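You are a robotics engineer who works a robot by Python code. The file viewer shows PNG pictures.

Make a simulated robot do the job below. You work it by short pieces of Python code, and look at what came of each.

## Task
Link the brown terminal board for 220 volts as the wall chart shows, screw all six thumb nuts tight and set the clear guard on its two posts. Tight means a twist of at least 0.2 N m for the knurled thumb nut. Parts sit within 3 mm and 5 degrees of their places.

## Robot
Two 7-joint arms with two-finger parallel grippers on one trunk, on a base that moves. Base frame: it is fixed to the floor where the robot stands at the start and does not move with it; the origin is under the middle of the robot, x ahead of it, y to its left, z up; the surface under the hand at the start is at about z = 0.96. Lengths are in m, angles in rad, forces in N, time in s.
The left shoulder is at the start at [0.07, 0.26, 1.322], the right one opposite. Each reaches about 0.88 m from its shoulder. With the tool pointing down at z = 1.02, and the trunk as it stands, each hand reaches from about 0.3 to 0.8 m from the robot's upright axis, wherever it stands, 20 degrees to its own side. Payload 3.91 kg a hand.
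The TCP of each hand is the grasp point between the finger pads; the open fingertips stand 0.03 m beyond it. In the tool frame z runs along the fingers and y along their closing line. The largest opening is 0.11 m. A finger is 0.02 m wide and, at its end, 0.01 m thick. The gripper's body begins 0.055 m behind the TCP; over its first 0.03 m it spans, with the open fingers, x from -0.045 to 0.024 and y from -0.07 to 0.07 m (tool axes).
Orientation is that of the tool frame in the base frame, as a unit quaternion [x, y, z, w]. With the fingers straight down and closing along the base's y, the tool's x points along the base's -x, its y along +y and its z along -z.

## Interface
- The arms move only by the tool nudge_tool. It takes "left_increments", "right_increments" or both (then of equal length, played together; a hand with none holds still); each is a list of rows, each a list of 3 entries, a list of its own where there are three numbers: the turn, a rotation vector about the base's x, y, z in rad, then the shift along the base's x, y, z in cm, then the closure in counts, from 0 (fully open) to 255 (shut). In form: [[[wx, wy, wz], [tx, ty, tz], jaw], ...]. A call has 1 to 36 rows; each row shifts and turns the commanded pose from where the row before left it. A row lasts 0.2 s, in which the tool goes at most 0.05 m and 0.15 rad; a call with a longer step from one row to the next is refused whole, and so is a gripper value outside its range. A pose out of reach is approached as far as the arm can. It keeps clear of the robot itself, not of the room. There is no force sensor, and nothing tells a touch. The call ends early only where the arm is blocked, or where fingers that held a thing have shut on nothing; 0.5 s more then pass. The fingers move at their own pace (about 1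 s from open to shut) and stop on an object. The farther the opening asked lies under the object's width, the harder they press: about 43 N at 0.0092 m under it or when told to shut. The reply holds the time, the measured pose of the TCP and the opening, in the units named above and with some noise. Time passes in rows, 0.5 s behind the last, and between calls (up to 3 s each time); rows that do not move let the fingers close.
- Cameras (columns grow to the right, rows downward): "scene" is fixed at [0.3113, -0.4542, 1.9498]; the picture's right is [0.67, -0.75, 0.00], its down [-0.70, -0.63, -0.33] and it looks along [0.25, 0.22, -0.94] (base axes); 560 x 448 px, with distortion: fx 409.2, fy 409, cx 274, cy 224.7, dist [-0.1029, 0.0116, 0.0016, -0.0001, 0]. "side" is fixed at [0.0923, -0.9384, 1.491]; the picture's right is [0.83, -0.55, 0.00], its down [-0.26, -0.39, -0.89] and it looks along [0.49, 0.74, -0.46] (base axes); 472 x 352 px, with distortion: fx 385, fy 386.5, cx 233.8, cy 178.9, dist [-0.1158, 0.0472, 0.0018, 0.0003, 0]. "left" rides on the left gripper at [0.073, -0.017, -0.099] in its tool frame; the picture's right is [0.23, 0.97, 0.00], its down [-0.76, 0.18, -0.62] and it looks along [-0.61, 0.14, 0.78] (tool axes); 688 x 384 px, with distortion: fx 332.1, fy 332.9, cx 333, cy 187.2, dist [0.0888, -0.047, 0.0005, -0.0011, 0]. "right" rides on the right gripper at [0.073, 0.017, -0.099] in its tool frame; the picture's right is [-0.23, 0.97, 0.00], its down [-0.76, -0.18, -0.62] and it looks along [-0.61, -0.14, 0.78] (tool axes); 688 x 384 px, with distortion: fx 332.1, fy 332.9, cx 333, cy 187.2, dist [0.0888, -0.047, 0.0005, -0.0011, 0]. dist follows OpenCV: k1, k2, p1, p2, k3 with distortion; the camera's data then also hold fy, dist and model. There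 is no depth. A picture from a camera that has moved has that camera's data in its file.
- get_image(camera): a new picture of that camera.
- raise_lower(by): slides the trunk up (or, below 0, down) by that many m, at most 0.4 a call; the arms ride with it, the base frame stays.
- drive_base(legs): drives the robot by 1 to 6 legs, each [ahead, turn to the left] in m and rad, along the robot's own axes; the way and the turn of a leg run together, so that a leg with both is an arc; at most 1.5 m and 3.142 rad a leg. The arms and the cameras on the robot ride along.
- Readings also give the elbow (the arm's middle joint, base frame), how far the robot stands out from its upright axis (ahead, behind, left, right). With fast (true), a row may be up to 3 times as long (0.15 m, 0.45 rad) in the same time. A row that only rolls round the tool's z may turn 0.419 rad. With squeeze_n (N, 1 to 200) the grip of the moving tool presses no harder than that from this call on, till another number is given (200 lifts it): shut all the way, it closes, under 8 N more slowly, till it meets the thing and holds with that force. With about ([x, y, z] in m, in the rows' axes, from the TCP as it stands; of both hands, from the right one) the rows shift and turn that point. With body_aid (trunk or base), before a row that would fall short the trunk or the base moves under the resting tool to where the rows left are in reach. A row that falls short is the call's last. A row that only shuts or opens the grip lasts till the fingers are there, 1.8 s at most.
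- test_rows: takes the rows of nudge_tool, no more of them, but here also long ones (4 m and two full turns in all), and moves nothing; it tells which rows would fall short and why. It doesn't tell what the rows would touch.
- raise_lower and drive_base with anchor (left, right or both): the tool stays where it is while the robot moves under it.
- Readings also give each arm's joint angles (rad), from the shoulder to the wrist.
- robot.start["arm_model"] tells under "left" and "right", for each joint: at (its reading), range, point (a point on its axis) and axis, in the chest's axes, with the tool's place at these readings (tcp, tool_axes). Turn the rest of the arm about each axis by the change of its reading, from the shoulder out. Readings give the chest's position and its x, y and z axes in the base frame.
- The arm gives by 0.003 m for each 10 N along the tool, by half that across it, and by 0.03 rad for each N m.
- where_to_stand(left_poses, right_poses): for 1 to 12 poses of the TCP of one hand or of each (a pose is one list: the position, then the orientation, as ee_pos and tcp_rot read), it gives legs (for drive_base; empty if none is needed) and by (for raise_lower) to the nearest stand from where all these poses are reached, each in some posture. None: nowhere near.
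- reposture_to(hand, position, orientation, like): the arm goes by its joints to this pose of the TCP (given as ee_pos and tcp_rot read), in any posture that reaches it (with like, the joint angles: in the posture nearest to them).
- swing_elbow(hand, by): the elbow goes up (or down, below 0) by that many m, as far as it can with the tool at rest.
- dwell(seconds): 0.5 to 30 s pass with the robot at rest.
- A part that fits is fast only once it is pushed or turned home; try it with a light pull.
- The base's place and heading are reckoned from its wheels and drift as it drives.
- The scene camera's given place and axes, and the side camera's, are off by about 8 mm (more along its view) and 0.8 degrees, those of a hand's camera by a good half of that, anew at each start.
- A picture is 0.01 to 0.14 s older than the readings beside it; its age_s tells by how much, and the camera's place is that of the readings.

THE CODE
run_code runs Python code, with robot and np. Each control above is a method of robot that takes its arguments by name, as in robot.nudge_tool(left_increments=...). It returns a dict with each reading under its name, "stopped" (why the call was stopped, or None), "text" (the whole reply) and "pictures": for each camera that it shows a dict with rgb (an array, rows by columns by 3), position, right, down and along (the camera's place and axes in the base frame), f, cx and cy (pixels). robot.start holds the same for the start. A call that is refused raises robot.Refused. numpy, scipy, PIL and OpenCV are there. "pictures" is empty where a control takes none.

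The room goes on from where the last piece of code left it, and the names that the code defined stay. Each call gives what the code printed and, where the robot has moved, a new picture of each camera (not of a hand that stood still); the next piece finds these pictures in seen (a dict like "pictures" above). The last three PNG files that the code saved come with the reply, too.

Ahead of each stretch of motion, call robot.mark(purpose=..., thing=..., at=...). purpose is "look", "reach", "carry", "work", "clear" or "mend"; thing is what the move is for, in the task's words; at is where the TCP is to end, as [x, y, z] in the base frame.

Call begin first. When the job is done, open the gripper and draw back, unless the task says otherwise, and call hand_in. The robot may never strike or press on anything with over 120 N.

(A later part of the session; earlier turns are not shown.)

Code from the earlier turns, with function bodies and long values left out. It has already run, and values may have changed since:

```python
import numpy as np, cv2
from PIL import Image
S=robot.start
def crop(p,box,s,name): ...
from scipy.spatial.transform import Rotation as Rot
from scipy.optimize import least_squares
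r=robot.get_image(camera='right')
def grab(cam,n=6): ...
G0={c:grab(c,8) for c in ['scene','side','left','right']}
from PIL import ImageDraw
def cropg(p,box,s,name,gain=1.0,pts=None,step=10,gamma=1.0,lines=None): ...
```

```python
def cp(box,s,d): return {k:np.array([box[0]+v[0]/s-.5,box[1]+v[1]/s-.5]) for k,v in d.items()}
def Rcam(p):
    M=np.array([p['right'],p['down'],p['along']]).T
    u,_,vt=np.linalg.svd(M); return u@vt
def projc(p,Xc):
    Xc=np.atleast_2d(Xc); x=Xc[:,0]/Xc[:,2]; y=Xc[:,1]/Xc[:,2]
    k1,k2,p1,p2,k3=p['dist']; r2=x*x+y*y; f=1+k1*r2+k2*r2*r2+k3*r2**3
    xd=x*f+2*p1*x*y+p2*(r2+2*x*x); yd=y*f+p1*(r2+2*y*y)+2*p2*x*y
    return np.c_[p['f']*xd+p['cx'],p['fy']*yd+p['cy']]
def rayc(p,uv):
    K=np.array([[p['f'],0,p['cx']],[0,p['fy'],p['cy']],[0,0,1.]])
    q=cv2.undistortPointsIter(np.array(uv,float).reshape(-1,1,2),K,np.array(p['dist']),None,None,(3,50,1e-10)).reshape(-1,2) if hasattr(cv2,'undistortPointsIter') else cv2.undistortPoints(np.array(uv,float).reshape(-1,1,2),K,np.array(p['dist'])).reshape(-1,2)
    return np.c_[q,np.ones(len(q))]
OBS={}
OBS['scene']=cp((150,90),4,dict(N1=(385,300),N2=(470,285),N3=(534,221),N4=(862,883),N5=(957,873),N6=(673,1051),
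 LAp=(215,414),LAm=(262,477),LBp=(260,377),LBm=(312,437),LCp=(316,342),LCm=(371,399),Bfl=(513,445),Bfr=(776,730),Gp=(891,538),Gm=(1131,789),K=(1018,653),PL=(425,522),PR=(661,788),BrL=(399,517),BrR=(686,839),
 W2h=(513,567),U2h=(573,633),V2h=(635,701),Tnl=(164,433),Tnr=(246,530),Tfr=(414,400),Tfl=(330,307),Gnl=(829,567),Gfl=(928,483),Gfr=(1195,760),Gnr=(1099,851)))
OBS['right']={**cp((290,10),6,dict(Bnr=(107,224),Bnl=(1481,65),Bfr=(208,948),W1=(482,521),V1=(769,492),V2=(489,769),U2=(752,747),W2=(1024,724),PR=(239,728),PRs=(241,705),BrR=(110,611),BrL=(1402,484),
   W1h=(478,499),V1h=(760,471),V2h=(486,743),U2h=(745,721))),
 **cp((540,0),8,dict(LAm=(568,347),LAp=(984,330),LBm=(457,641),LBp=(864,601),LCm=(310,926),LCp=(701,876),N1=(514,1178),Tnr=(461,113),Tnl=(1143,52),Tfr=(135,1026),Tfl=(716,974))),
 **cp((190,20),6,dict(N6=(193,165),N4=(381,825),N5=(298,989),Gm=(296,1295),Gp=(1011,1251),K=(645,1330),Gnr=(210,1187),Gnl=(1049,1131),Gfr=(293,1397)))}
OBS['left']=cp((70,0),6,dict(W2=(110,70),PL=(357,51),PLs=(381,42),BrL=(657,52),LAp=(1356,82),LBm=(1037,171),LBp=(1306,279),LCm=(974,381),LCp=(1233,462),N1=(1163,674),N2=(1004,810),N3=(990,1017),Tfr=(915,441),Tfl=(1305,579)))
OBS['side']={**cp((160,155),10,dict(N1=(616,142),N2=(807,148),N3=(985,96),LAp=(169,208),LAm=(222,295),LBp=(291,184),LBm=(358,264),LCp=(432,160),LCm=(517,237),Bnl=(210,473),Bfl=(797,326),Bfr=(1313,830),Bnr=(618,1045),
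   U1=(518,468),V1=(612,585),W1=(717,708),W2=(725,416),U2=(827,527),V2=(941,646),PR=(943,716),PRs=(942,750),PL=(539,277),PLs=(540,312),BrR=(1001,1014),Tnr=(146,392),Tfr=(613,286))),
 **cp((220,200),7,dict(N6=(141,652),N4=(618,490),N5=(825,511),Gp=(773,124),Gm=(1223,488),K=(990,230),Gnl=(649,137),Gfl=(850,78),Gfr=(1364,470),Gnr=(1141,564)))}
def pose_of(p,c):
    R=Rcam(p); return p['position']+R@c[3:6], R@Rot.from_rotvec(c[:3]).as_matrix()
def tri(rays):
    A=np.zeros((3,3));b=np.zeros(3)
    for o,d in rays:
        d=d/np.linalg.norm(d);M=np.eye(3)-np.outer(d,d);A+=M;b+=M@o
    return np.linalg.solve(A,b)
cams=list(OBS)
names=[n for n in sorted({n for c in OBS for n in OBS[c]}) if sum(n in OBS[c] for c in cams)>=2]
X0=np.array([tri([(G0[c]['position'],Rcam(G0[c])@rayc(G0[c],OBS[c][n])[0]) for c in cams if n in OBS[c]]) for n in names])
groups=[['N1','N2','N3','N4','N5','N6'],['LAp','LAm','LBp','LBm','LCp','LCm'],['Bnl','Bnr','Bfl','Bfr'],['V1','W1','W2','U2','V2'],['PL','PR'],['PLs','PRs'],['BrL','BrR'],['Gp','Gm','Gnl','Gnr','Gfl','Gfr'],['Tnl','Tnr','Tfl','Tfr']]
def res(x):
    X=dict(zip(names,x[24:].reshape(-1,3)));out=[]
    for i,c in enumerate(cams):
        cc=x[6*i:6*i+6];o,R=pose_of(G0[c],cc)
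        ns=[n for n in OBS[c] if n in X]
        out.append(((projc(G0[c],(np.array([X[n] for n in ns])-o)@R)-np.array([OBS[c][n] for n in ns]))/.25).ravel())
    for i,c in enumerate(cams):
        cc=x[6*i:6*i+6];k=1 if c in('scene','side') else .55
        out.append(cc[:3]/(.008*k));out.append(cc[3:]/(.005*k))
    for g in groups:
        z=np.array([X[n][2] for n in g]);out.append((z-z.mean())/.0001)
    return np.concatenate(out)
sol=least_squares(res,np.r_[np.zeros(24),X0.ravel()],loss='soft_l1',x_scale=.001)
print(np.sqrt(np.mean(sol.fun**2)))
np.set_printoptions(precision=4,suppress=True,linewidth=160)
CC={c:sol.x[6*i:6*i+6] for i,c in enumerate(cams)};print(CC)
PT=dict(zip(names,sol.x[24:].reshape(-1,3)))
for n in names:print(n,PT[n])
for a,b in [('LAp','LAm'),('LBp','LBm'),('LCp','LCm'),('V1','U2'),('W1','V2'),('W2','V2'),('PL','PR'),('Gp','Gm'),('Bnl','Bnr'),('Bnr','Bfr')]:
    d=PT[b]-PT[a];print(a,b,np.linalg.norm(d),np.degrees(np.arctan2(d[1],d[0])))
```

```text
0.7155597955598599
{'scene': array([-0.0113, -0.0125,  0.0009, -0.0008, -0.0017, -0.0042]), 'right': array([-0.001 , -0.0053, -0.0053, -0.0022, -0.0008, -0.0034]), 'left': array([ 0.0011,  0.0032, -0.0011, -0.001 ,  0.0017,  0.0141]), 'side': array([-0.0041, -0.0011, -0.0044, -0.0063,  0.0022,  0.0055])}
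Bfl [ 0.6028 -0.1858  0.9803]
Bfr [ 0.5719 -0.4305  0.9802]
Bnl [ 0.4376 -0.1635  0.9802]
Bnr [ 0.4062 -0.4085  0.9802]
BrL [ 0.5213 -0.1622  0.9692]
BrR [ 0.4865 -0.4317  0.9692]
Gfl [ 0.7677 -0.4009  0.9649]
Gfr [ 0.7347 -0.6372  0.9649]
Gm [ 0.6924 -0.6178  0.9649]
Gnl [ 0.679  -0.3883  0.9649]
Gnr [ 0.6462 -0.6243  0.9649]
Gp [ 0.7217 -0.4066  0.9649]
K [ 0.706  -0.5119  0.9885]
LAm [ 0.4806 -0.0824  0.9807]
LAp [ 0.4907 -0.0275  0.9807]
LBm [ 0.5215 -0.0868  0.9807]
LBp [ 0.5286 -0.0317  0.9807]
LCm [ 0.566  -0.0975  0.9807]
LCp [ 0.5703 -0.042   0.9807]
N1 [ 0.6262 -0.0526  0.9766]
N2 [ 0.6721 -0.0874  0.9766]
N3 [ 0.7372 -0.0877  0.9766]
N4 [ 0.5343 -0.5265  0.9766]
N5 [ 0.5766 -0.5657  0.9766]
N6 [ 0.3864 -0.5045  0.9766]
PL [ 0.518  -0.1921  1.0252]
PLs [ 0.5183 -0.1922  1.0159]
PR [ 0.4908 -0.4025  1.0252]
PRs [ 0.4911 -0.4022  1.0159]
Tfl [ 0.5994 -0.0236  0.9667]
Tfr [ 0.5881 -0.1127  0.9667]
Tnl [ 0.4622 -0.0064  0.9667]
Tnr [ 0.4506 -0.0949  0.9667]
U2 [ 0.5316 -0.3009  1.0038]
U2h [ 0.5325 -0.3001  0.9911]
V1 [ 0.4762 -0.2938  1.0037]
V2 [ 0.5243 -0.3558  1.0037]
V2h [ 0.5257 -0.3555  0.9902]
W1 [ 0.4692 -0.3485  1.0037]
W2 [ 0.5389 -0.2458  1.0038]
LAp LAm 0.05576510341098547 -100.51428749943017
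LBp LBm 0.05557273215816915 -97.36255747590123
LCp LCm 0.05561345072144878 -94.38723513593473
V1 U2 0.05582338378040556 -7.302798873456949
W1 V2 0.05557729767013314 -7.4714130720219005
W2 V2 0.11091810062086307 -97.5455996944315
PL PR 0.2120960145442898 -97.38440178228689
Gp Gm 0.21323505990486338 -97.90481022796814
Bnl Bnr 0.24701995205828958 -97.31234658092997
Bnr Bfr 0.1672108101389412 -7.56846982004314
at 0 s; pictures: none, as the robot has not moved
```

```python
def qR(q): return Rot.from_quat(q).as_matrix()
MNT={}
for h in ['left','right']:
    Rt=qR(S[h+'_tcp_rot']);p=G0[h]
    MNT[h]=(Rt.T@(p['position']-np.array(S[h+'_ee_pos'])),Rt.T@Rcam(p))
    print(h,S[h+'_tcp_rot'],MNT[h][0]);print(MNT[h][1].T)
for h,nm in [('left','a.png'),('right','b.png')]:
    o,R=MNT[h]
    L=[projc(G0[h],(np.array([[.01,s*.055,-.03],[.01,s*.055,.03],[-.01,s*.055,.03],[-.01,s*.055,-.03]])-o)@R) for s in(1,-1)]
    print(L)
    cropg(G0[h],(0,0,688,384),2.3,nm,lines=L,step=50,gain=1.4)
def downq(yaw): return (Rot.from_euler('z',yaw)*Rot.from_quat([0,1,0,0])).as_quat()
for n in ['N3','N2','K','N5','N6','LAp']:
    print(n,robot.where_to_stand(right_poses=[[*PT[n][:2],1.0,*downq(0)]])['text'])
for n in ['N3','N2','LAp','W2','U2','V2']:
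    print(n,'left',robot.where_to_stand(left_poses=[[*PT[n][:2],1.0,*downq(0)]])['text'])
print(robot.where_to_stand(right_poses=[[*PT[n][:2],.995,*downq(0)] for n in ['N3','N2','K','N5','N6','LAp']])['text'])
```

```text
left [0.0, 1.0, 0.0, -0.001] [ 0.0738 -0.0179 -0.0982]
[[ 0.2268  0.9739  0.0024]
 [-0.7595  0.1784 -0.6256]
 [-0.6097  0.1401  0.7801]]
right [0.0, 1.0, 0.001, 0.0] [ 0.0722  0.0175 -0.0997]
[[-0.2276  0.9737  0.0022]
 [-0.7616 -0.1767 -0.6235]
 [-0.6067 -0.1436  0.7818]]
[array([[521.3295, 249.963 ],
       [461.0753, 144.9228],
       [441.5225, 179.8733],
       [487.4444, 288.2669]]), array([[135.0498, 184.0938],
       [205.6994,  90.0296],
       [206.33  , 133.6436],
       [143.8729, 236.8274]])]
[array([[531.8781, 176.7146],
       [461.6168,  85.7215],
       [460.9531, 129.7504],
       [523.0068, 230.4348]]), array([[146.0795, 242.9634],
       [206.5011, 140.5938],
       [225.9582, 175.9316],
       [179.7958, 282.1098]])]
N3 legs: [[0.075, 0.0], [0.0, 0.262]]
by: -0.1
N2 legs: [[0.075, 0.0]]
by: -0.1
K legs: [[0.0, -0.785], [0.1061, 0.0], [0.0, 1.047]]
by: 0.0
N5 legs: [[0.075, 0.0]]
by: 0.0
N6 legs: []
by: 0.0
LAp legs: []
by: 0.1
N3 left legs: [[0.0, -0.785], [0.1061, 0.0], [0.0, 0.262]]
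by: 0.0
N2 left legs: [[0.0, -0.785], [0.1061, 0.0], [0.0, 0.524]]
by: 0.0
LAp left legs: []
by: 0.0
W2 left legs: [[0.0, -0.785], [0.1061, 0.0], [0.0, 0.524]]
by: 0.0
U2 left legs: [[0.0, -1.571], [0.075, 0.0], [0.0, 1.047]]
by: 0.0
V2 left legs: [[0.0, -0.785], [0.1061, 0.0], [0.0, 0.262]]
by: 0.0
legs: [[0.075, 0.0], [0.0, 0.262]]
by: -0.1
at 0 s; pictures: scene, side, a.png, b.png
```

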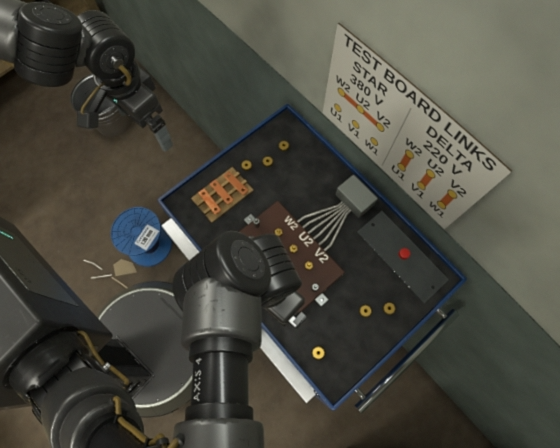

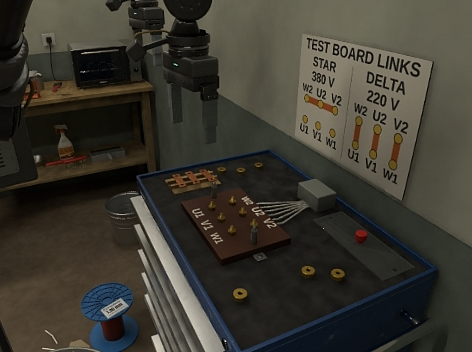

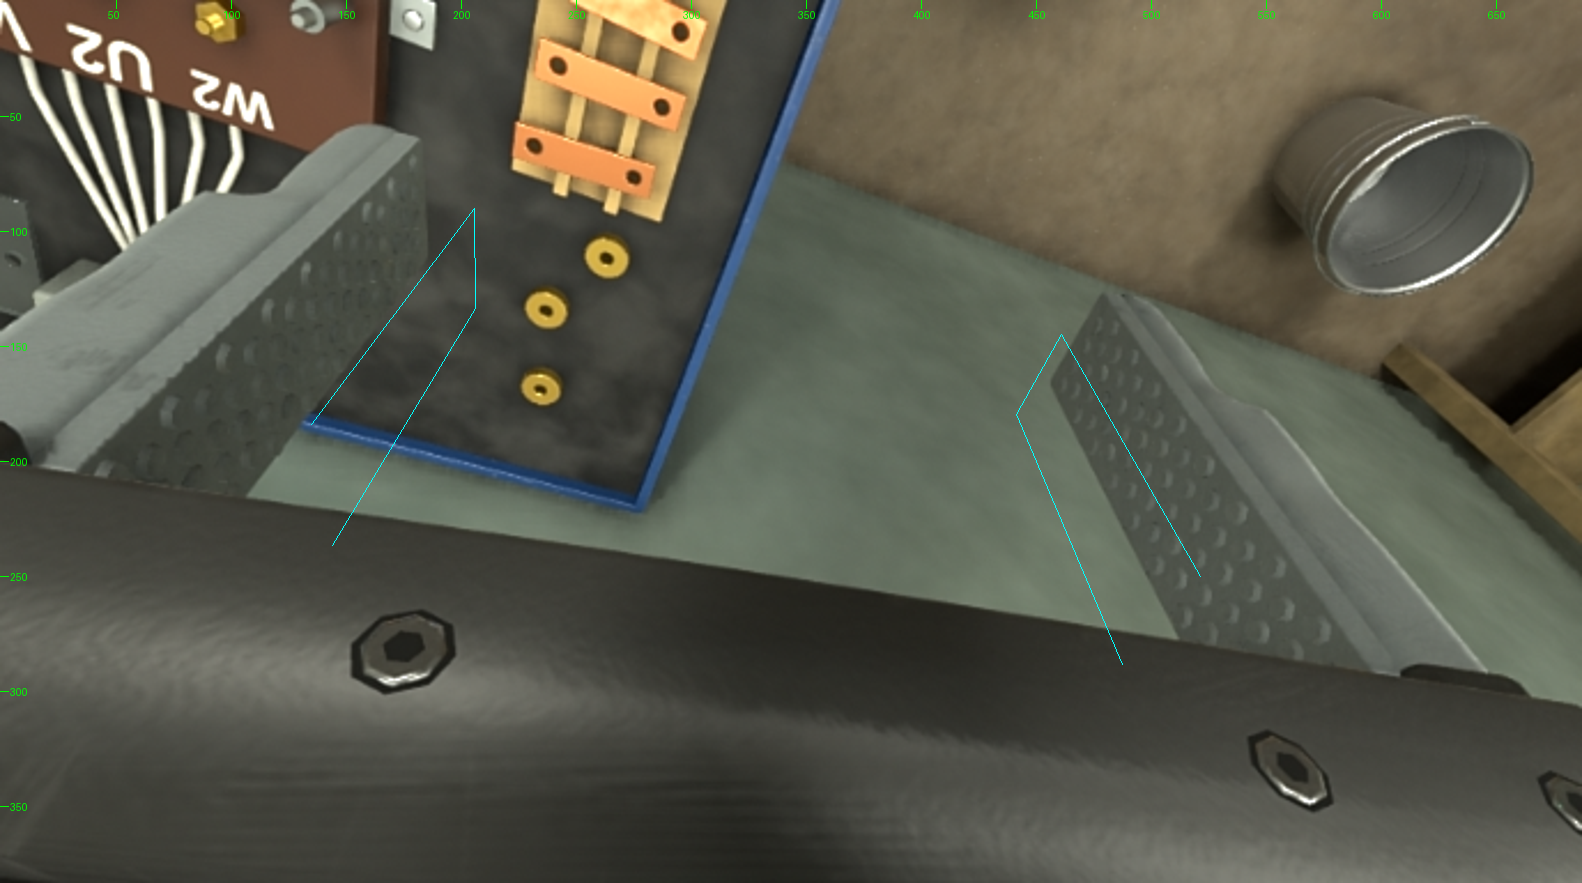

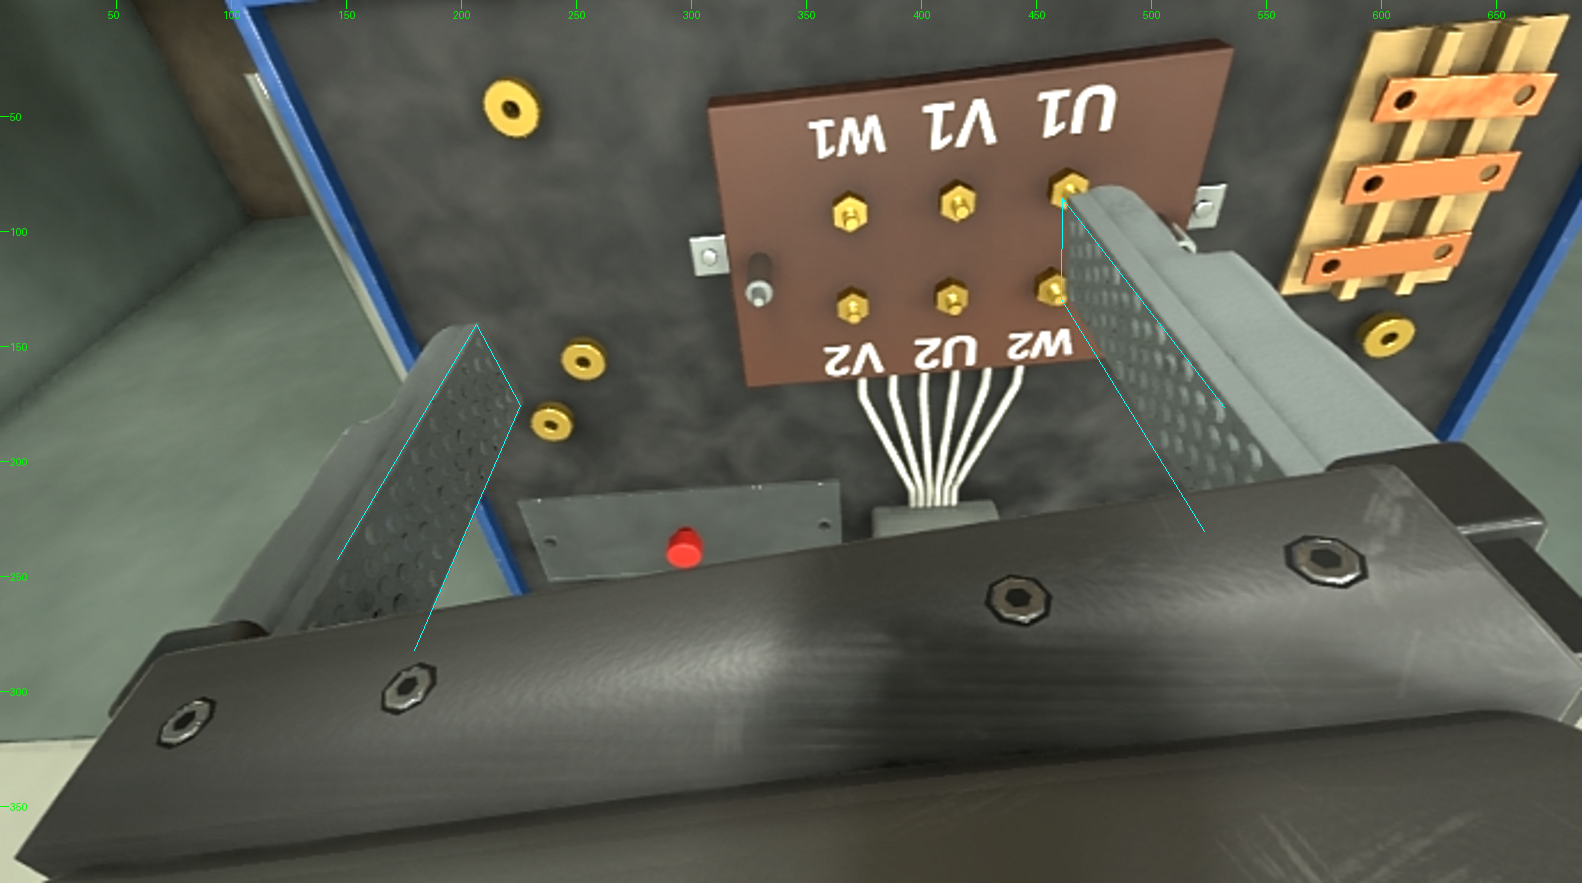

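```python
def onplane(p,pose,uv,z):
    o,R=pose; d=rayc(p,uv)@R.T
    return o+d*((z-o[2])/d[:,2:3])
def proj(p,pose,X): return projc(p,(np.atleast_2d(X)-pose[0])@pose[1])
ps=pose_of(G0['scene'],CC['scene']);pd=pose_of(G0['side'],CC['side'])
for nm,a,b in [('nl',(33,440),(27,208)),('fl',(551,55),(628,88)),('fr',(1268,755),(1385,622)),('handle',(47,540),(2,308))]:
    ua=cp((150,90),4,{0:a})[0];ub=cp((130,130),4.5,{0:b})[0]
    print(nm,tri([(ps[0],ps[1]@rayc(G0['scene'],ua)[0]),(pd[0],pd[1]@rayc(G0['side'],ub)[0])]))
print(onplane(G0['scene'],ps,[cp((150,90),4,{0:(733,1280)})[0]],.975),onplane(G0['scene'],ps,[cp((150,90),4,{0:(627,1252)})[0]],.91))
t=np.linspace(0,2*np.pi,80)
L=[proj(G0['scene'],ps,np.c_[r*np.cos(t),r*np.sin(t),0*t+z]) for r,z in[(.284,.25),(.02,.25),(.02,0)]]
cropg(G0['scene'],(0,150,340,448),4,'a.png',lines=L,step=50,gain=1.8)
AM=S['arm_model']['right']
def fk(q,AM=AM):
    R=np.eye(3);t=np.zeros(3);pts=[]
    for i in range(7):
        a=np.array(AM['axis'][i]);a=a/np.linalg.norm(a);p=np.array(AM['point'][i])
        pts.append(R@p+t)
        Ri=Rot.from_rotvec(a*(q[i]-AM['at'][i])).as_matrix()
        t=R@(p-Ri@p)+t;R=R@Ri
    return R@np.array(AM['tcp'])+t,R@np.array(AM['tool_axes']).T,pts
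for turn in [.25,.3,.35,.4,.5,.6]:
    sh=Rot.from_euler('z',turn).apply([.07,-.26,0])
    print(turn,sh,{n:round(float(np.linalg.norm(PT[n][:2]-sh[:2])),3) for n in ['N3','K','N5','N6','LAm','V1','W2','W1']})
r=robot.test_rows(right_increments=[[[0,0,1.4],[10,25,-22],180]]);print(r)
```

```text
nl [0.3989 0.0541 0.9708]
fl [ 0.8488 -0.0027  0.9691]
fr [ 0.7653 -0.6701  0.9701]
handle [0.3609 0.0154 0.9269]
[[ 0.3141 -0.611   0.975 ]] [[ 0.2845 -0.5639  0.91  ]]
0.25 [ 0.1321 -0.2346  0.    ] {'N3': 0.623, 'K': 0.637, 'N5': 0.554, 'N6': 0.371, 'LAm': 0.38, 'V1': 0.349, 'W2': 0.407, 'W1': 0.356}
0.3 [ 0.1437 -0.2277  0.    ] {'N3': 0.61, 'K': 0.63, 'N5': 0.549, 'N6': 0.368, 'LAm': 0.367, 'V1': 0.339, 'W2': 0.396, 'W1': 0.347}
0.35 [ 0.1549 -0.2202  0.    ] {'N3': 0.597, 'K': 0.624, 'N5': 0.545, 'N6': 0.367, 'LAm': 0.354, 'V1': 0.33, 'W2': 0.385, 'W1': 0.34}
0.4 [ 0.1657 -0.2122  0.    ] {'N3': 0.585, 'K': 0.618, 'N5': 0.542, 'N6': 0.366, 'LAm': 0.341, 'V1': 0.321, 'W2': 0.375, 'W1': 0.333}
0.5 [ 0.1861 -0.1946  0.    ] {'N3': 0.561, 'K': 0.609, 'N5': 0.539, 'N6': 0.369, 'LAm': 0.315, 'V1': 0.307, 'W2': 0.357, 'W1': 0.322}
0.6 [ 0.2046 -0.1751  0.    ] {'N3': 0.54, 'K': 0.604, 'N5': 0.539, 'N6': 0.376, 'LAm': 0.291, 'V1': 0.296, 'W2': 0.342, 'W1': 0.316}
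{'stopped': None, 'text': 'right hand would fall short: row 1 (row 1: joint 1, 2 at its end (1 is at the shoulder); short by 0.135 m and 0.541 rad; another posture of the arm reaches the last pose; with body_aid the robot looks for a place from which the rows are in reach)', 'right hand would fall short': 'row 1 (row 1: joint 1, 2 at its end (1 is at the shoulder); short by 0.135 m and 0.541 rad; another posture of the arm reaches the last pose; with body_aid the robot looks for a place from which the rows are in reach)', 'pictures': {}}
at 0 s; pictures: scene, side, a.png
```

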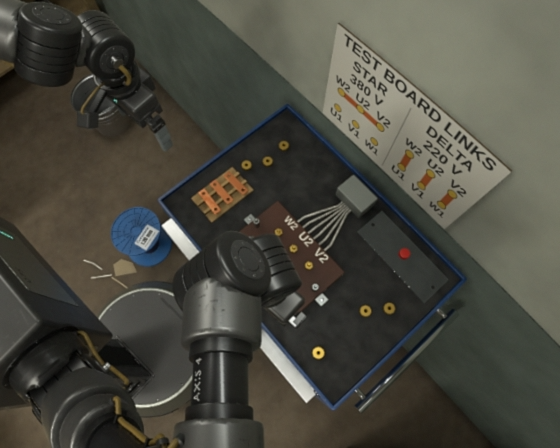

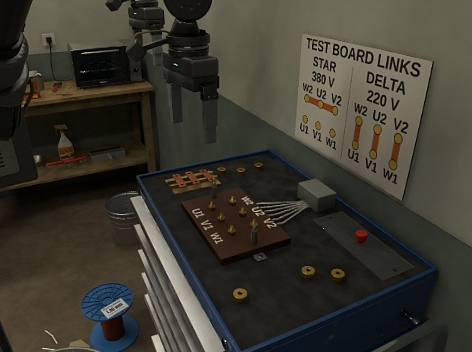

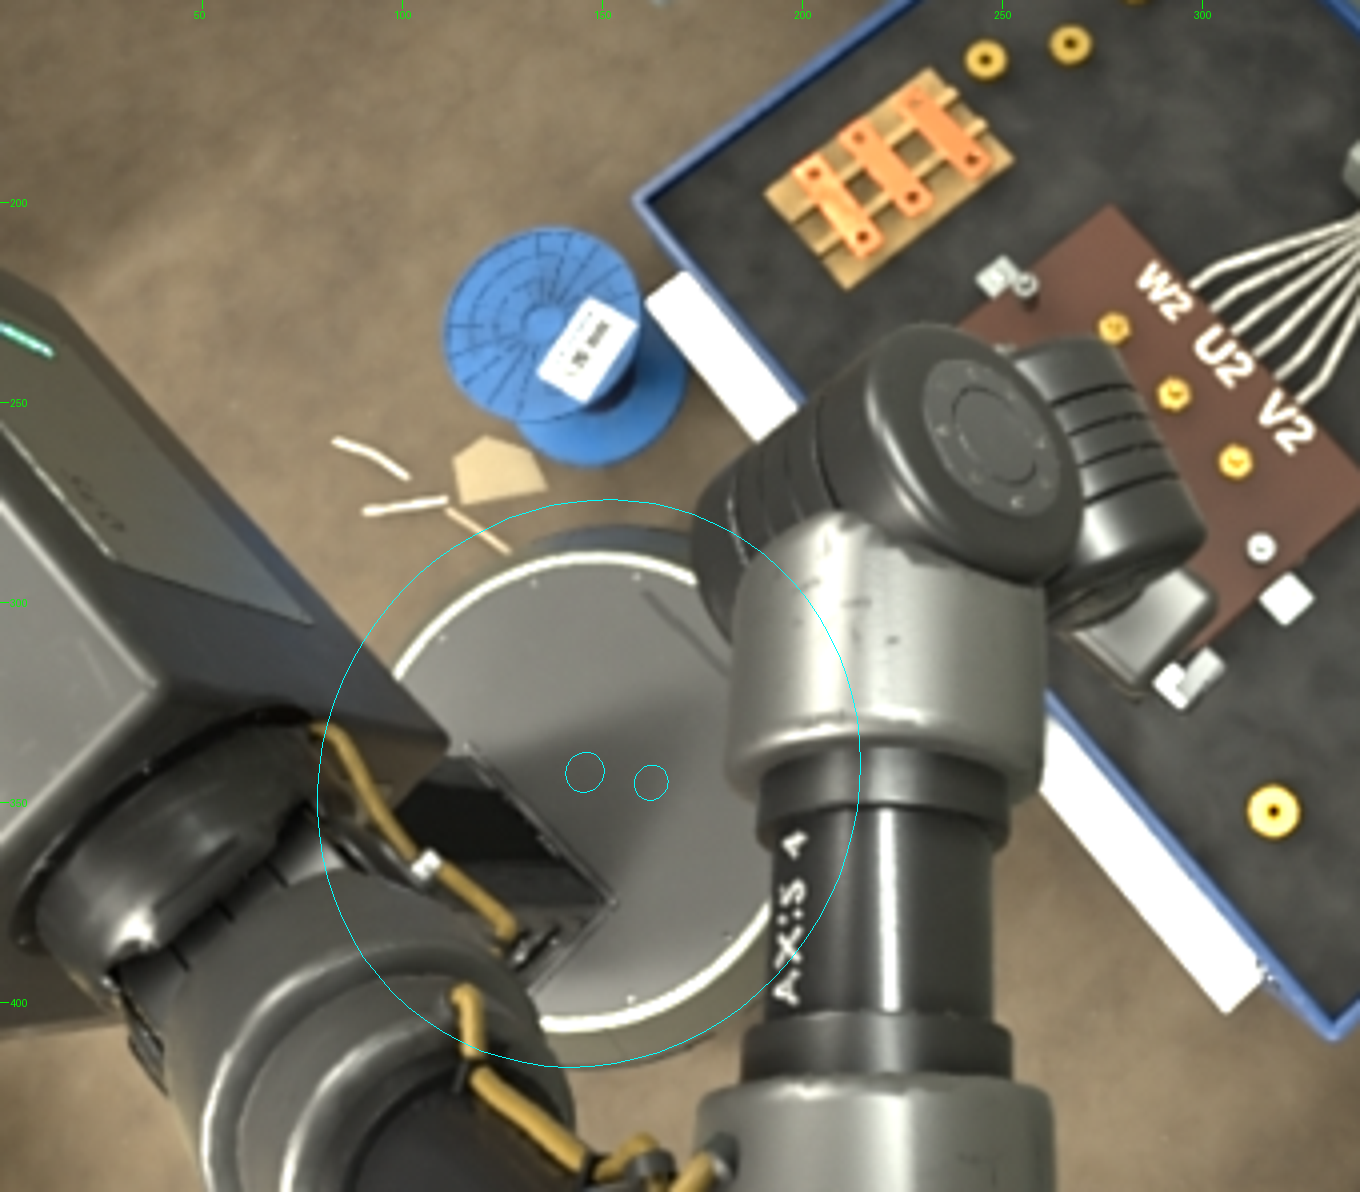

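```python
RNG=np.array(AM['range'])
AX=np.array(AM['axis']);AX/=np.linalg.norm(AX,axis=1)[:,None];PN=np.array(AM['point']);Q0=np.array(AM['at'])
def rod(a,t):
    K=np.array([[0,-a[2],a[1]],[a[2],0,-a[0]],[-a[1],a[0],0]]);return np.eye(3)+np.sin(t)*K+(1-np.cos(t))*K@K
TA=np.array(AM['tool_axes']).T
def fk(q,full=False):
    R=np.eye(3);t=np.zeros(3);pts=[];axs=[]
    for i in range(7):
        pts.append(R@PN[i]+t);axs.append(R@AX[i])
        Ri=rod(AX[i],q[i]-Q0[i]);t=R@(PN[i]-Ri@PN[i])+t;R=R@Ri
    p=R@np.array(AM['tcp'])+t
    if full: return p,R@TA,np.array(pts),np.array(axs)
    return p,R@TA,np.array(pts)
def Rz(a): return rod([0,0,1],a)
RD=np.diag([-1.,1,-1])
def ik(p,R,q,it=150):
    q=np.array(q,float);mid=RNG.mean(1);hw=(RNG[:,1]-RNG[:,0])/2
    for k in range(it):
        pp,RR,pts,axs=fk(q,True)
        e=np.r_[p-pp,Rot.from_matrix(R@RR.T).as_rotvec()*.3]
        J=np.r_[np.cross(axs,pp-pts).T,axs.T*.3]
        Ji=J.T@np.linalg.inv(J@J.T+1e-5*np.eye(6))
        u=(q-mid)/hw;g=-u**5/hw;g[6]=0
        dq=Ji@e+(np.eye(7)-Ji@J)@g*(.3 if k<it-10 else 0)
        q+=dq*min(1,.3/max(1e-9,np.abs(dq).max()))
    return q,np.linalg.norm(e)
for turn,fw in [(.3,.03),(.45,0),(.6,0)]:
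  for zc in [1.3214,1.25,1.18]:
    print('turn',turn,'fw',fw,'zc',zc)
    for n in ['N3','K','N5','N6','LAm','V1','W2','W1','V2']:
        p=Rz(-turn)@(np.r_[PT[n][:2],1.0 if n[0] in'NK' else 1.03]-[fw,0,zc])
        q,e=ik(p,Rz(-turn)@Rz(np.pi/2)@RD,[1.5,.8,-1.2,1.5,0,1.2,1])
        print('  ',n,q.round(2),round(e,4),'elbow',(Rz(turn)@fk(q)[2][3]+[fw,0,zc]).round(2))
```

```text
turn 0.3 fw 0.03 zc 1.3214
   N3 [ 1.67  0.36 -2.13  1.03 -1.15  0.34  1.02] 0.0 elbow [ 0.55 -0.22  1.34]
   K [ 1.64  1.01 -2.12  0.78 -1.24  0.37  0.12] 0.0 elbow [ 0.48 -0.45  1.32]
   N5 [ 1.55  1.48 -1.77  1.33 -1.36  0.05  0.16] 0.0 elbow [ 0.35 -0.57  1.31]
   N6 [ 0.39  1.97 -1.17  2.19 -0.75 -0.07  0.58] 0.0 elbow [ 0.25 -0.58  1.44]
   LAm [ 1.85  0.51 -2.11  2.25 -1.11 -0.05  1.97] 0.0 elbow [ 0.54 -0.28  1.4 ]
   V1 [ 1.93  1.21 -2.16  2.37 -1.31 -0.09  1.41] 0.0 elbow [ 0.42 -0.51  1.36]
   W2 [ 1.89  1.01 -2.14  2.15 -1.23 -0.02  1.39] 0.0 elbow [ 0.47 -0.46  1.38]
   W1 [ 1.87  1.41 -2.03  2.33 -1.42 -0.08  1.2 ] 0.0 elbow [ 0.37 -0.55  1.33]
   V2 [ 1.91  1.34 -2.09  2.11 -1.37 -0.03  1.05] 0.0 elbow [ 0.39 -0.54  1.35]
turn 0.3 fw 0.03 zc 1.25
   N3 [ 1.83  0.36 -2.22  1.12 -1.17  0.46  1.07] 0.0 elbow [ 0.55 -0.23  1.33]
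   K [ 1.88  1.01 -2.29  0.84 -1.33  0.43  0.12] 0.0 elbow [ 0.47 -0.46  1.3 ]
   N5 [ 1.99  1.48 -1.99  1.34 -1.58  0.03  0.15] 0.0 elbow [ 0.34 -0.57  1.26]
   N6 [ 0.42  2.13 -1.04  2.26 -0.84  0.08  0.62] 0.0 elbow [ 0.22 -0.56  1.42]
   LAm [ 2.05  0.52 -2.08  2.31 -1.11  0.14  2.01] 0.0 elbow [ 0.52 -0.29  1.4 ]
   V1 [ 2.26  1.19 -2.25  2.43 -1.37  0.13  1.47] 0.0 elbow [ 0.41 -0.52  1.34]
   W2 [ 2.15  0.99 -2.22  2.2  -1.27  0.16  1.43] 0.0 elbow [ 0.46 -0.46  1.36]
   W1 [ 2.3   1.4  -2.2   2.4  -1.55  0.15  1.26] 0.0 elbow [ 0.36 -0.56  1.3 ]
   V2 [ 2.29  1.31 -2.27  2.16 -1.47  0.14  1.09] 0.0 elbow [ 0.38 -0.54  1.31]
turn 0.3 fw 0.03 zc 1.18
   N3 [ 1.98  0.33 -2.3   1.13 -1.19  0.6   1.08] 0.0 elbow [ 0.53 -0.22  1.31]
   K [ 2.07  0.94 -2.49  0.82 -1.41  0.55  0.08] 0.0 elbow [ 0.47 -0.45  1.27]
   N5 [ 2.51  1.42 -2.38  1.32 -1.72  0.09  0.14] 0.0 elbow [ 0.34 -0.56  1.23]
   N6 [ 0.5   2.25 -0.9   2.28 -0.97  0.27  0.63] 0.0 elbow [ 0.18 -0.55  1.38]
   LAm [ 2.23  0.54 -2.04  2.3  -1.12  0.35  2.01] 0.0 elbow [ 0.49 -0.31  1.38]
   V1 [ 2.54  1.15 -2.3   2.43 -1.43  0.37  1.46] 0.0 elbow [ 0.38 -0.51  1.31]
   W2 [ 2.38  0.96 -2.27  2.2  -1.31  0.35  1.43] 0.0 elbow [ 0.43 -0.46  1.34]
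   W1 [ 2.67  1.33 -2.35  2.39 -1.62  0.37  1.26] 0.0 elbow [ 0.35 -0.55  1.27]
   V2 [ 2.61  1.23 -2.44  2.15 -1.53  0.32  1.09] 0.0 elbow [ 0.37 -0.53  1.29]
turn 0.45 fw 0 zc 1.3214
   N3 [ 1.68  0.57 -2.12  1.09 -1.17  0.3   1.  ] 0.0 elbow [ 0.55 -0.22  1.34]
   K [ 1.62  1.14 -2.14  0.64 -1.26  0.42  0.01] 0.0 elbow [ 0.48 -0.43  1.31]
   N5 [ 0.13  1.71 -0.64  1.32 -1.1   0.25  0.21] 0.0 elbow [ 0.36 -0.53  1.36]
   N6 [ 0.53  2.08 -1.48  2.13 -0.62 -0.02  0.52] 0.0 elbow [ 0.26 -0.55  1.46]
   LAm [ 1.87  0.73 -2.14  2.3  -1.15 -0.07  1.94] 0.0 elbow [ 0.54 -0.29  1.39]
   V1 [ 1.76  1.48 -1.89  2.36 -1.46 -0.08  1.32] 0.0 elbow [ 0.4  -0.51  1.32]
   W2 [ 1.92  1.24 -2.13  2.15 -1.32 -0.03  1.32] 0.0 elbow [ 0.46 -0.46  1.36]
   W1 [-0.17  1.97 -0.41  2.3  -0.87 -0.07  1.11] 0.0 elbow [ 0.38 -0.5   1.45]
   V2 [ 1.24  1.57 -1.33  2.08 -1.49 -0.05  0.96] 0.0 elbow [ 0.37 -0.53  1.32]
turn 0.45 fw 0 zc 1.25
   N3 [ 1.86  0.57 -2.23  1.16 -1.2   0.41  1.04] 0.0 elbow [ 0.55 -0.23  1.33]
   K [ 1.89  1.14 -2.31  0.68 -1.39  0.43 -0.02] 0.0 elbow [ 0.48 -0.43  1.29]
   N5 [-0.12  1.99 -0.67  1.46 -0.8   0.5   0.42] 0.0 elbow [ 0.37 -0.5   1.38]
   N6 [ 0.61  2.23 -1.33  2.19 -0.8   0.12  0.54] 0.0 elbow [ 0.21 -0.54  1.42]
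   LAm [ 2.09  0.74 -2.14  2.35 -1.16  0.13  1.99] 0.0 elbow [ 0.52 -0.3   1.38]
   V1 [ 2.22  1.47 -2.06  2.42 -1.63  0.16  1.38] 0.0 elbow [ 0.39 -0.51  1.28]
   W2 [ 2.25  1.22 -2.27  2.2  -1.4   0.15  1.36] 0.0 elbow [ 0.44 -0.46  1.33]
   W1 [ 0.03  2.11 -0.44  2.35 -0.92  0.12  1.14] 0.0 elbow [ 0.34 -0.49  1.43]
   V2 [ 1.64  1.56 -1.45  2.12 -1.73  0.1   1.  ] 0.0 elbow [ 0.37 -0.53  1.26]
turn 0.45 fw 0 zc 1.18
   N3 [ 2.01  0.53 -2.33  1.17 -1.23  0.55  1.04] 0.0 elbow [ 0.53 -0.22  1.31]
   K [ 2.1   1.06 -2.55  0.62 -1.48  0.56 -0.09] 0.0 elbow [ 0.48 -0.41  1.26]
   N5 [-0.07  2.12 -0.68  1.46 -0.86  0.62  0.4 ] 0.0 elbow [ 0.35 -0.49  1.36]
   N6 [ 0.66  2.34 -1.15  2.21 -0.97  0.29  0.54] 0.0 elbow [ 0.18 -0.53  1.38]
   LAm [ 2.29  0.74 -2.12  2.35 -1.19  0.34  1.98] 0.0 elbow [ 0.49 -0.31  1.36]
   V1 [ 2.68  1.4  -2.29  2.42 -1.71  0.39  1.38] 0.0 elbow [ 0.39 -0.51  1.25]
   W2 [ 2.54  1.16 -2.38  2.19 -1.45  0.33  1.36] 0.0 elbow [ 0.43 -0.46  1.31]
   W1 [ 0.19  2.21 -0.38  2.35 -1.02  0.34  1.14] 0.0 elbow [ 0.3  -0.49  1.4 ]
   V2 [ 2.53  1.5  -2.12  2.1  -1.9   0.25  0.99] 0.0 elbow [ 0.38 -0.52  1.21]
turn 0.6 fw 0 zc 1.3214
   N3 [ 1.71  0.85 -2.1   1.3  -1.19  0.2   1.06] 0.0 elbow [ 0.58 -0.24  1.34]
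   K [ 1.56  1.41 -1.93  0.7  -1.33  0.28 -0.07] 0.0 elbow [ 0.49 -0.43  1.31]
   N5 [ 0.35  1.9  -1.31  1.41 -0.67  0.43  0.38] 0.0 elbow [ 0.39 -0.49  1.41]
   N6 [ 0.41  2.17 -1.79  2.11 -0.23  0.03  0.47] 0.0 elbow [ 0.32 -0.49  1.49]
   LAm [ 1.9   0.94 -2.18  2.44 -1.2  -0.13  2.01] 0.0 elbow [ 0.56 -0.28  1.38]
   V1 [-0.    2.   -0.67  2.41 -0.8  -0.14  1.23] 0.0 elbow [ 0.42 -0.45  1.46]
   W2 [ 1.48  1.54 -1.59  2.24 -1.49 -0.06  1.3 ] 0.0 elbow [ 0.45 -0.46  1.32]
   W1 [ 0.31  2.04 -1.04  2.34 -0.77 -0.09  1.01] 0.0 elbow [ 0.38 -0.48  1.47]
   V2 [ 0.21  2.   -0.88  2.16 -0.81  0.03  0.96] 0.0 elbow [ 0.4  -0.47  1.46]
turn 0.6 fw 0 zc 1.25
   N3 [ 1.92  0.84 -2.22  1.36 -1.24  0.31  1.09] 0.0 elbow [ 0.57 -0.25  1.33]
   K [ 1.98  1.41 -2.12  0.66 -1.53  0.16 -0.16] 0.0 elbow [ 0.48 -0.43  1.27]
   N5 [ 0.29  2.04 -1.2   1.47 -0.72  0.52  0.39] 0.0 elbow [ 0.38 -0.48  1.39]
   N6 [ 0.57  2.38 -1.65  2.17 -0.52  0.16  0.44] 0.0 elbow [ 0.25 -0.49  1.46]
   LAm [ 2.17  0.94 -2.2   2.5  -1.22  0.1   2.06] 0.0 elbow [ 0.54 -0.3   1.37]
   V1 [ 0.19  2.15 -0.64  2.47 -0.88  0.07  1.27] 0.0 elbow [ 0.38 -0.45  1.44]
   W2 [ 1.96  1.53 -1.76  2.3  -1.71  0.14  1.35] 0.0 elbow [ 0.45 -0.46  1.26]
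   W1 [ 0.42  2.19 -0.93  2.39 -0.89  0.1   1.05] 0.0 elbow [ 0.33 -0.48  1.44]
   V2 [ 0.3   2.13 -0.81  2.2  -0.9   0.19  0.99] 0.0 elbow [ 0.36 -0.47  1.43]
turn 0.6 fw 0 zc 1.18
   N3 [ 2.11  0.8  -2.35  1.37 -1.29  0.43  1.09] 0.0 elbow [ 0.56 -0.24  1.31]
   K [ 2.29  1.32 -2.37  0.54 -1.66  0.17 -0.25] 0.0 elbow [ 0.49 -0.42  1.24]
   N5 [ 0.26  2.16 -1.12  1.48 -0.8   0.63  0.35] 0.0 elbow [ 0.36 -0.47  1.36]
   N6 [ 0.79  2.51 -1.41  2.17 -0.93  0.31  0.41] 0.0 elbow [ 0.18 -0.49  1.39]
   LAm [ 2.4   0.94 -2.18  2.5  -1.26  0.35  2.06] 0.0 elbow [ 0.51 -0.32  1.35]
   V1 [ 0.35  2.25 -0.53  2.47 -1.    0.32  1.28] 0.0 elbow [ 0.33 -0.46  1.4 ]
   W2 [ 2.61  1.47 -2.19  2.29 -1.83  0.34  1.35] 0.0 elbow [ 0.45 -0.46  1.23]
   W1 [ 0.52  2.3  -0.77  2.39 -1.03  0.33  1.06] 0.0 elbow [ 0.29 -0.48  1.4 ]
   V2 [ 0.37  2.25 -0.7   2.2  -1.01  0.37  0.98] 0.0 elbow [ 0.33 -0.46  1.4 ]
at 0 s; pictures: none, as the robot has not moved
```

```python
for turn,fw in [(.15,.03),(.25,.03),(.35,.03),(.35,0)]:
  for zc in [1.42,1.38]:
    print('turn',turn,'fw',fw,'zc',zc)
    for n in ['N3','K','N5','N6','LAm','V1','W1','V2']:
      for z in ([1.0] if n[0] in'NK' else [1.03,1.09] if n=='W1' else [1.03]):
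        p=Rz(-turn)@(np.r_[PT[n][:2],z]-[fw,0,zc])
        q,e=ik(p,Rz(-turn)@Rz(np.pi/2)@RD,[1.5,.8,-1.8,1.5,-1,0,1])
        print('  ',n,q.round(2),round(e,4),'elbow',(Rz(turn)@fk(q)[2][3]+[fw,0,zc]).round(2))
```

```text
turn 0.15 fw 0.03 zc 1.42
   N3 [ 1.43 -0.07 -2.55  0.46 -0.85  0.73  1.05] 0.0 elbow [ 0.5  -0.15  1.34]
   K [ 1.37  0.59 -2.54  0.39 -0.77  0.83  0.42] 0.0 elbow [ 0.48 -0.39  1.33]
   N5 [ 1.32  1.14 -1.8   1.1  -1.11  0.11  0.15] 0.0 elbow [ 0.36 -0.55  1.37]
   N6 [ 0.7   1.55 -1.32  1.97 -1.   -0.25  0.5 ] 0.0 elbow [ 0.23 -0.62  1.4 ]
   LAm [ 1.58  0.32 -2.08  1.95 -1.09 -0.18  1.73] 0.0 elbow [ 0.52 -0.29  1.41]
   V1 [ 1.52  0.95 -2.02  2.09 -1.15 -0.26  1.24] 0.0 elbow [ 0.42 -0.5   1.39]
   W1 [ 1.48  1.11 -1.96  2.07 -1.17 -0.25  1.06] 0.0 elbow [ 0.38 -0.54  1.39]
   W1 [ 1.74  1.13 -2.08  2.17 -1.23 -0.14  1.16] 0.0 elbow [ 0.37 -0.54  1.44]
   V2 [ 1.51  1.05 -1.96  1.86 -1.15 -0.15  0.94] 0.0 elbow [ 0.4  -0.52  1.39]
turn 0.15 fw 0.03 zc 1.38
   N3 [ 1.51 -0.03 -2.38  0.53 -1.02  0.63  0.93] 0.0 elbow [ 0.5  -0.16  1.33]
   K [ 1.47  0.62 -2.42  0.45 -0.96  0.74  0.26] 0.0 elbow [ 0.48 -0.4   1.32]
   N5 [ 1.47  1.18 -1.89  1.18 -1.17  0.12  0.18] 0.0 elbow [ 0.36 -0.56  1.35]
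   N6 [ 0.71  1.6  -1.21  2.05 -1.1  -0.2   0.55] 0.0 elbow [ 0.21 -0.62  1.37]
   LAm [ 1.69  0.32 -2.09  2.02 -1.09 -0.1   1.79] 0.0 elbow [ 0.51 -0.29  1.41]
   V1 [ 1.67  0.95 -2.08  2.16 -1.18 -0.18  1.31] 0.0 elbow [ 0.42 -0.5   1.39]
   W1 [ 1.65  1.12 -2.04  2.14 -1.21 -0.18  1.13] 0.0 elbow [ 0.37 -0.54  1.38]
   W1 [ 1.92  1.13 -2.15  2.23 -1.27 -0.04  1.2 ] 0.0 elbow [ 0.37 -0.55  1.43]
   V2 [ 1.66  1.06 -2.04  1.93 -1.19 -0.09  0.99] 0.0 elbow [ 0.39 -0.53  1.39]
turn 0.25 fw 0.03 zc 1.42
   N3 [ 1.42  0.17 -2.08  0.63 -1.12  0.33  0.82] 0.0 elbow [ 0.53 -0.18  1.35]
   K [ 1.36  0.78 -2.21  0.48 -0.99  0.59  0.17] 0.0 elbow [ 0.49 -0.41  1.34]
   N5 [ 1.2   1.31 -1.68  1.18 -1.1   0.08  0.15] 0.0 elbow [ 0.37 -0.55  1.37]
   N6 [ 0.47  1.69 -1.3   2.01 -0.76 -0.22  0.5 ] 0.0 elbow [ 0.26 -0.6   1.44]
   LAm [ 1.57  0.44 -2.09  2.05 -1.1  -0.23  1.8 ] 0.0 elbow [ 0.54 -0.28  1.4 ]
   V1 [ 1.47  1.11 -1.98  2.16 -1.17 -0.31  1.25] 0.0 elbow [ 0.43 -0.5   1.39]
   W1 [ 1.38  1.28 -1.86  2.13 -1.19 -0.29  1.06] 0.0 elbow [ 0.38 -0.54  1.39]
   W1 [ 1.71  1.31 -2.02  2.24 -1.3  -0.17  1.16] 0.0 elbow [ 0.37 -0.55  1.42]
   V2 [ 1.44  1.21 -1.89  1.93 -1.17 -0.19  0.94] 0.0 elbow [ 0.4  -0.53  1.39]
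turn 0.25 fw 0.03 zc 1.38
   N3 [ 1.52  0.22 -2.09  0.78 -1.14  0.33  0.89] 0.0 elbow [ 0.54 -0.2   1.34]
   K [ 1.46  0.85 -2.12  0.57 -1.13  0.47  0.11] 0.0 elbow [ 0.49 -0.43  1.33]
   N5 [ 1.37  1.35 -1.77  1.25 -1.18  0.08  0.17] 0.0 elbow [ 0.36 -0.56  1.35]
   N6 [ 0.46  1.77 -1.21  2.09 -0.83 -0.18  0.54] 0.0 elbow [ 0.25 -0.6   1.43]
   LAm [ 1.69  0.44 -2.1   2.12 -1.1  -0.15  1.86] 0.0 elbow [ 0.54 -0.28  1.41]
   V1 [ 1.65  1.12 -2.06  2.24 -1.22 -0.22  1.32] 0.0 elbow [ 0.43 -0.51  1.38]
   W1 [ 1.6   1.3  -1.97  2.21 -1.26 -0.21  1.13] 0.0 elbow [ 0.38 -0.55  1.37]
   W1 [ 1.93  1.31 -2.12  2.3  -1.36 -0.07  1.21] 0.0 elbow [ 0.37 -0.55  1.41]
   V2 [ 1.63  1.23 -1.99  2.   -1.23 -0.13  0.99] 0.0 elbow [ 0.4  -0.53  1.38]
turn 0.35 fw 0.03 zc 1.42
   N3 [ 1.44  0.41 -1.98  0.9  -1.12  0.18  0.91] 0.0 elbow [ 0.56 -0.21  1.36]
   K [ 1.31  1.   -1.95  0.61 -1.09  0.39  0.08] 0.0 elbow [ 0.49 -0.43  1.35]
   N5 [ 0.94  1.46 -1.47  1.25 -1.05  0.1   0.16] 0.0 elbow [ 0.37 -0.55  1.38]
   N6 [ 0.35  1.79 -1.43  2.03 -0.5  -0.2   0.49] 0.0 elbow [ 0.3  -0.58  1.47]
   LAm [ 1.56  0.57 -2.1   2.14 -1.11 -0.29  1.86] 0.0 elbow [ 0.56 -0.28  1.4 ]
   V1 [ 1.37  1.28 -1.88  2.23 -1.19 -0.34  1.24] 0.0 elbow [ 0.43 -0.51  1.38]
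   W1 [ 1.13  1.44 -1.63  2.19 -1.19 -0.32  1.03] 0.0 elbow [ 0.38 -0.55  1.39]
   W1 [ 1.44  1.49 -1.71  2.3  -1.37 -0.19  1.14] 0.0 elbow [ 0.37 -0.55  1.41]
   V2 [ 1.28  1.38 -1.73  2.   -1.19 -0.22  0.92] 0.0 elbow [ 0.4  -0.53  1.39]
turn 0.35 fw 0.03 zc 1.38
   N3 [ 1.54  0.43 -2.04  1.01 -1.13  0.22  0.99] 0.0 elbow [ 0.56 -0.22  1.35]
   K [ 1.44  1.06 -1.97  0.73 -1.16  0.33  0.09] 0.0 elbow [ 0.49 -0.45  1.34]
   N5 [ 1.06  1.51 -1.47  1.31 -1.16  0.08  0.16] 0.0 elbow [ 0.36 -0.56  1.36]
   N6 [ 0.45  1.89 -1.43  2.1  -0.6  -0.16  0.51] 0.0 elbow [ 0.28 -0.58  1.46]
   LAm [ 1.68  0.57 -2.12  2.22 -1.12 -0.21  1.93] 0.0 elbow [ 0.56 -0.28  1.4 ]
   V1 [ 1.59  1.29 -1.99  2.31 -1.26 -0.26  1.32] 0.0 elbow [ 0.43 -0.51  1.37]
   W1 [ 1.33  1.48 -1.69  2.27 -1.31 -0.24  1.11] 0.0 elbow [ 0.37 -0.55  1.36]
   W1 [ 1.65  1.51 -1.76  2.36 -1.49 -0.08  1.2 ] 0.0 elbow [ 0.36 -0.56  1.38]
   V2 [ 1.5   1.41 -1.82  2.07 -1.29 -0.16  0.98] 0.0 elbow [ 0.39 -0.54  1.37]
turn 0.35 fw 0 zc 1.42
   N3 [ 1.42  0.28 -2.1   0.59 -1.11  0.37  0.79] 0.0 elbow [ 0.52 -0.17  1.35]
   K [ 1.33  0.84 -2.41  0.4  -0.82  0.79  0.31] 0.0 elbow [ 0.49 -0.38  1.33]
   N5 [ 1.1   1.37 -1.61  1.09 -1.08  0.14  0.11] 0.0 elbow [ 0.37 -0.53  1.37]
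   N6 [ 0.41  1.76 -1.37  1.97 -0.61 -0.16  0.5 ] 0.0 elbow [ 0.27 -0.58  1.46]
   LAm [ 1.56  0.59 -2.08  2.05 -1.11 -0.23  1.75] 0.0 elbow [ 0.53 -0.29  1.4 ]
   V1 [ 1.41  1.25 -1.89  2.13 -1.19 -0.29  1.18] 0.0 elbow [ 0.41 -0.5   1.39]
   W1 [ 1.23  1.4  -1.7   2.09 -1.19 -0.27  0.99] 0.0 elbow [ 0.36 -0.54  1.39]
   W1 [ 1.56  1.45 -1.83  2.2  -1.35 -0.16  1.08] 0.0 elbow [ 0.35 -0.54  1.41]
   V2 [ 1.35  1.33 -1.78  1.89 -1.18 -0.18  0.88] 0.0 elbow [ 0.39 -0.52  1.39]
turn 0.35 fw 0 zc 1.38
   N3 [ 1.51  0.33 -2.09  0.74 -1.15  0.35  0.84] 0.0 elbow [ 0.53 -0.19  1.34]
   K [ 1.44  0.89 -2.32  0.46 -1.01  0.69  0.16] 0.0 elbow [ 0.49 -0.4   1.33]
   N5 [ 1.26  1.42 -1.67  1.16 -1.18  0.12  0.11] 0.0 elbow [ 0.36 -0.54  1.35]
   N6 [ 0.46  1.84 -1.34  2.04 -0.69 -0.12  0.53] 0.0 elbow [ 0.26 -0.58  1.45]
   LAm [ 1.68  0.59 -2.1   2.12 -1.12 -0.15  1.81] 0.0 elbow [ 0.53 -0.29  1.4 ]
   V1 [ 1.61  1.27 -1.99  2.2  -1.25 -0.21  1.25] 0.0 elbow [ 0.41 -0.5   1.37]
   W1 [ 1.45  1.44 -1.79  2.16 -1.3  -0.2   1.05] 0.0 elbow [ 0.36 -0.54  1.36]
   W1 [ 1.8   1.46 -1.93  2.25 -1.46 -0.06  1.13] 0.0 elbow [ 0.35 -0.55  1.39]
   V2 [ 1.56  1.36 -1.89  1.95 -1.27 -0.12  0.93] 0.0 elbow [ 0.38 -0.52  1.37]
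at 0 s; pictures: none, as the robot has not moved
```

```python
LOG=[]
def rd(r,show=True):
    LOG.append({k:v for k,v in r.items() if k!='pictures'})
    R=qR(r['right_tcp_rot'])@RD.T
    yaw=np.arctan2(R[1,0],R[0,0]); tilt=R[:2,2]
    if show: print('t',r['t'],'stop',r['stopped'],'pos',r['right_ee_pos'],'yaw %.2f'%np.degrees(yaw),'lean',tilt,'w',r['right_width'],'\n   q',r['right_joint angles'],'chest',r['chest position'])
    return r
LA=(PT['LAp']+PT['LAm'])/2
robot.mark(purpose='reach',thing='first copper link',at=[float(LA[0]),float(LA[1]),1.003])
r=rd(robot.drive_base(legs=[[0.03,0.25]]));print(r['text'])
if not r['stopped']:
    r=rd(robot.raise_lower(by=0.08));print(r['text'])
```

```text
t 1.7 stop None pos [0.4895, -0.2557, 1.2768] yaw 14.48 lean [-0.0003  0.002 ] w 0.11 
   q [-0.278, 2.388, 0.546, 2.243, -1.107, 0.663, 2.752] chest [0.03, 0.0048, 1.3218]
t: 1.7
left_ee_pos: [0.469, 0.1309, 1.3299]
left_tcp_rot: [-0.126, 0.992, 0.0, -0.001]
left_width: 0.1101
left_joint angles: [2.525, -0.016, -2.061, 1.642, -0.976, 0.918, -3.011]
left_elbow: [0.263, 0.2977, 1.6229]
right_ee_pos: [0.4895, -0.2557, 1.2768]
right_tcp_rot: [-0.126, 0.992, -0.001, 0.0]
right_width: 0.11
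right_joint angles: [-0.278, 2.388, 0.546, 2.243, -1.107, 0.663, 2.752]
right_elbow: [0.3248, -0.4429, 1.5896]
trunk travel left (down, up): [-0.832, 0.108]
robot x, y, heading: [0.0283, 0.0038, 0.251]
stands out: [0.506, 0.284, 0.327, 0.586]
chest position: [0.03, 0.0048, 1.3218]
chest axes: [[0.9683, 0.2496, -0.001], [-0.2496, 0.9683, -0.0008], [0.0007, 0.001, 1.0]]
t 3.2 stop None pos [0.4885, -0.258, 1.3557] yaw 14.48 lean [-0.0003  0.002 ] w 0.11 
   q [-0.278, 2.388, 0.546, 2.243, -1.108, 0.663, 2.751] chest [0.0292, 0.0033, 1.4015]
t: 3.2
left_ee_pos: [0.4698, 0.1295, 1.4088]
left_tcp_rot: [-0.126, 0.992, 0.0, -0.001]
left_width: 0.1101
left_joint angles: [2.525, -0.016, -2.063, 1.641, -0.976, 0.918, -3.012]
left_elbow: [0.2624, 0.2975, 1.7006]
right_ee_pos: [0.4885, -0.258, 1.3557]
right_tcp_rot: [-0.126, 0.992, -0.001, 0.0]
right_width: 0.11
right_joint angles: [-0.278, 2.388, 0.546, 2.243, -1.108, 0.663, 2.751]
right_elbow: [0.3226, -0.4425, 1.6684]
trunk travel left (down, up): [-0.912, 0.028]
robot x, y, heading: [0.0283, 0.0038, 0.25]
stands out: [0.506, 0.284, 0.326, 0.588]
chest position: [0.0292, 0.0033, 1.4015]
chest axes: [[0.9684, 0.2495, -0.0004], [-0.2495, 0.9684, 0.0003], [0.0004, -0.0002, 1.0]]
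at 3 s; pictures: scene, right, left, side
```

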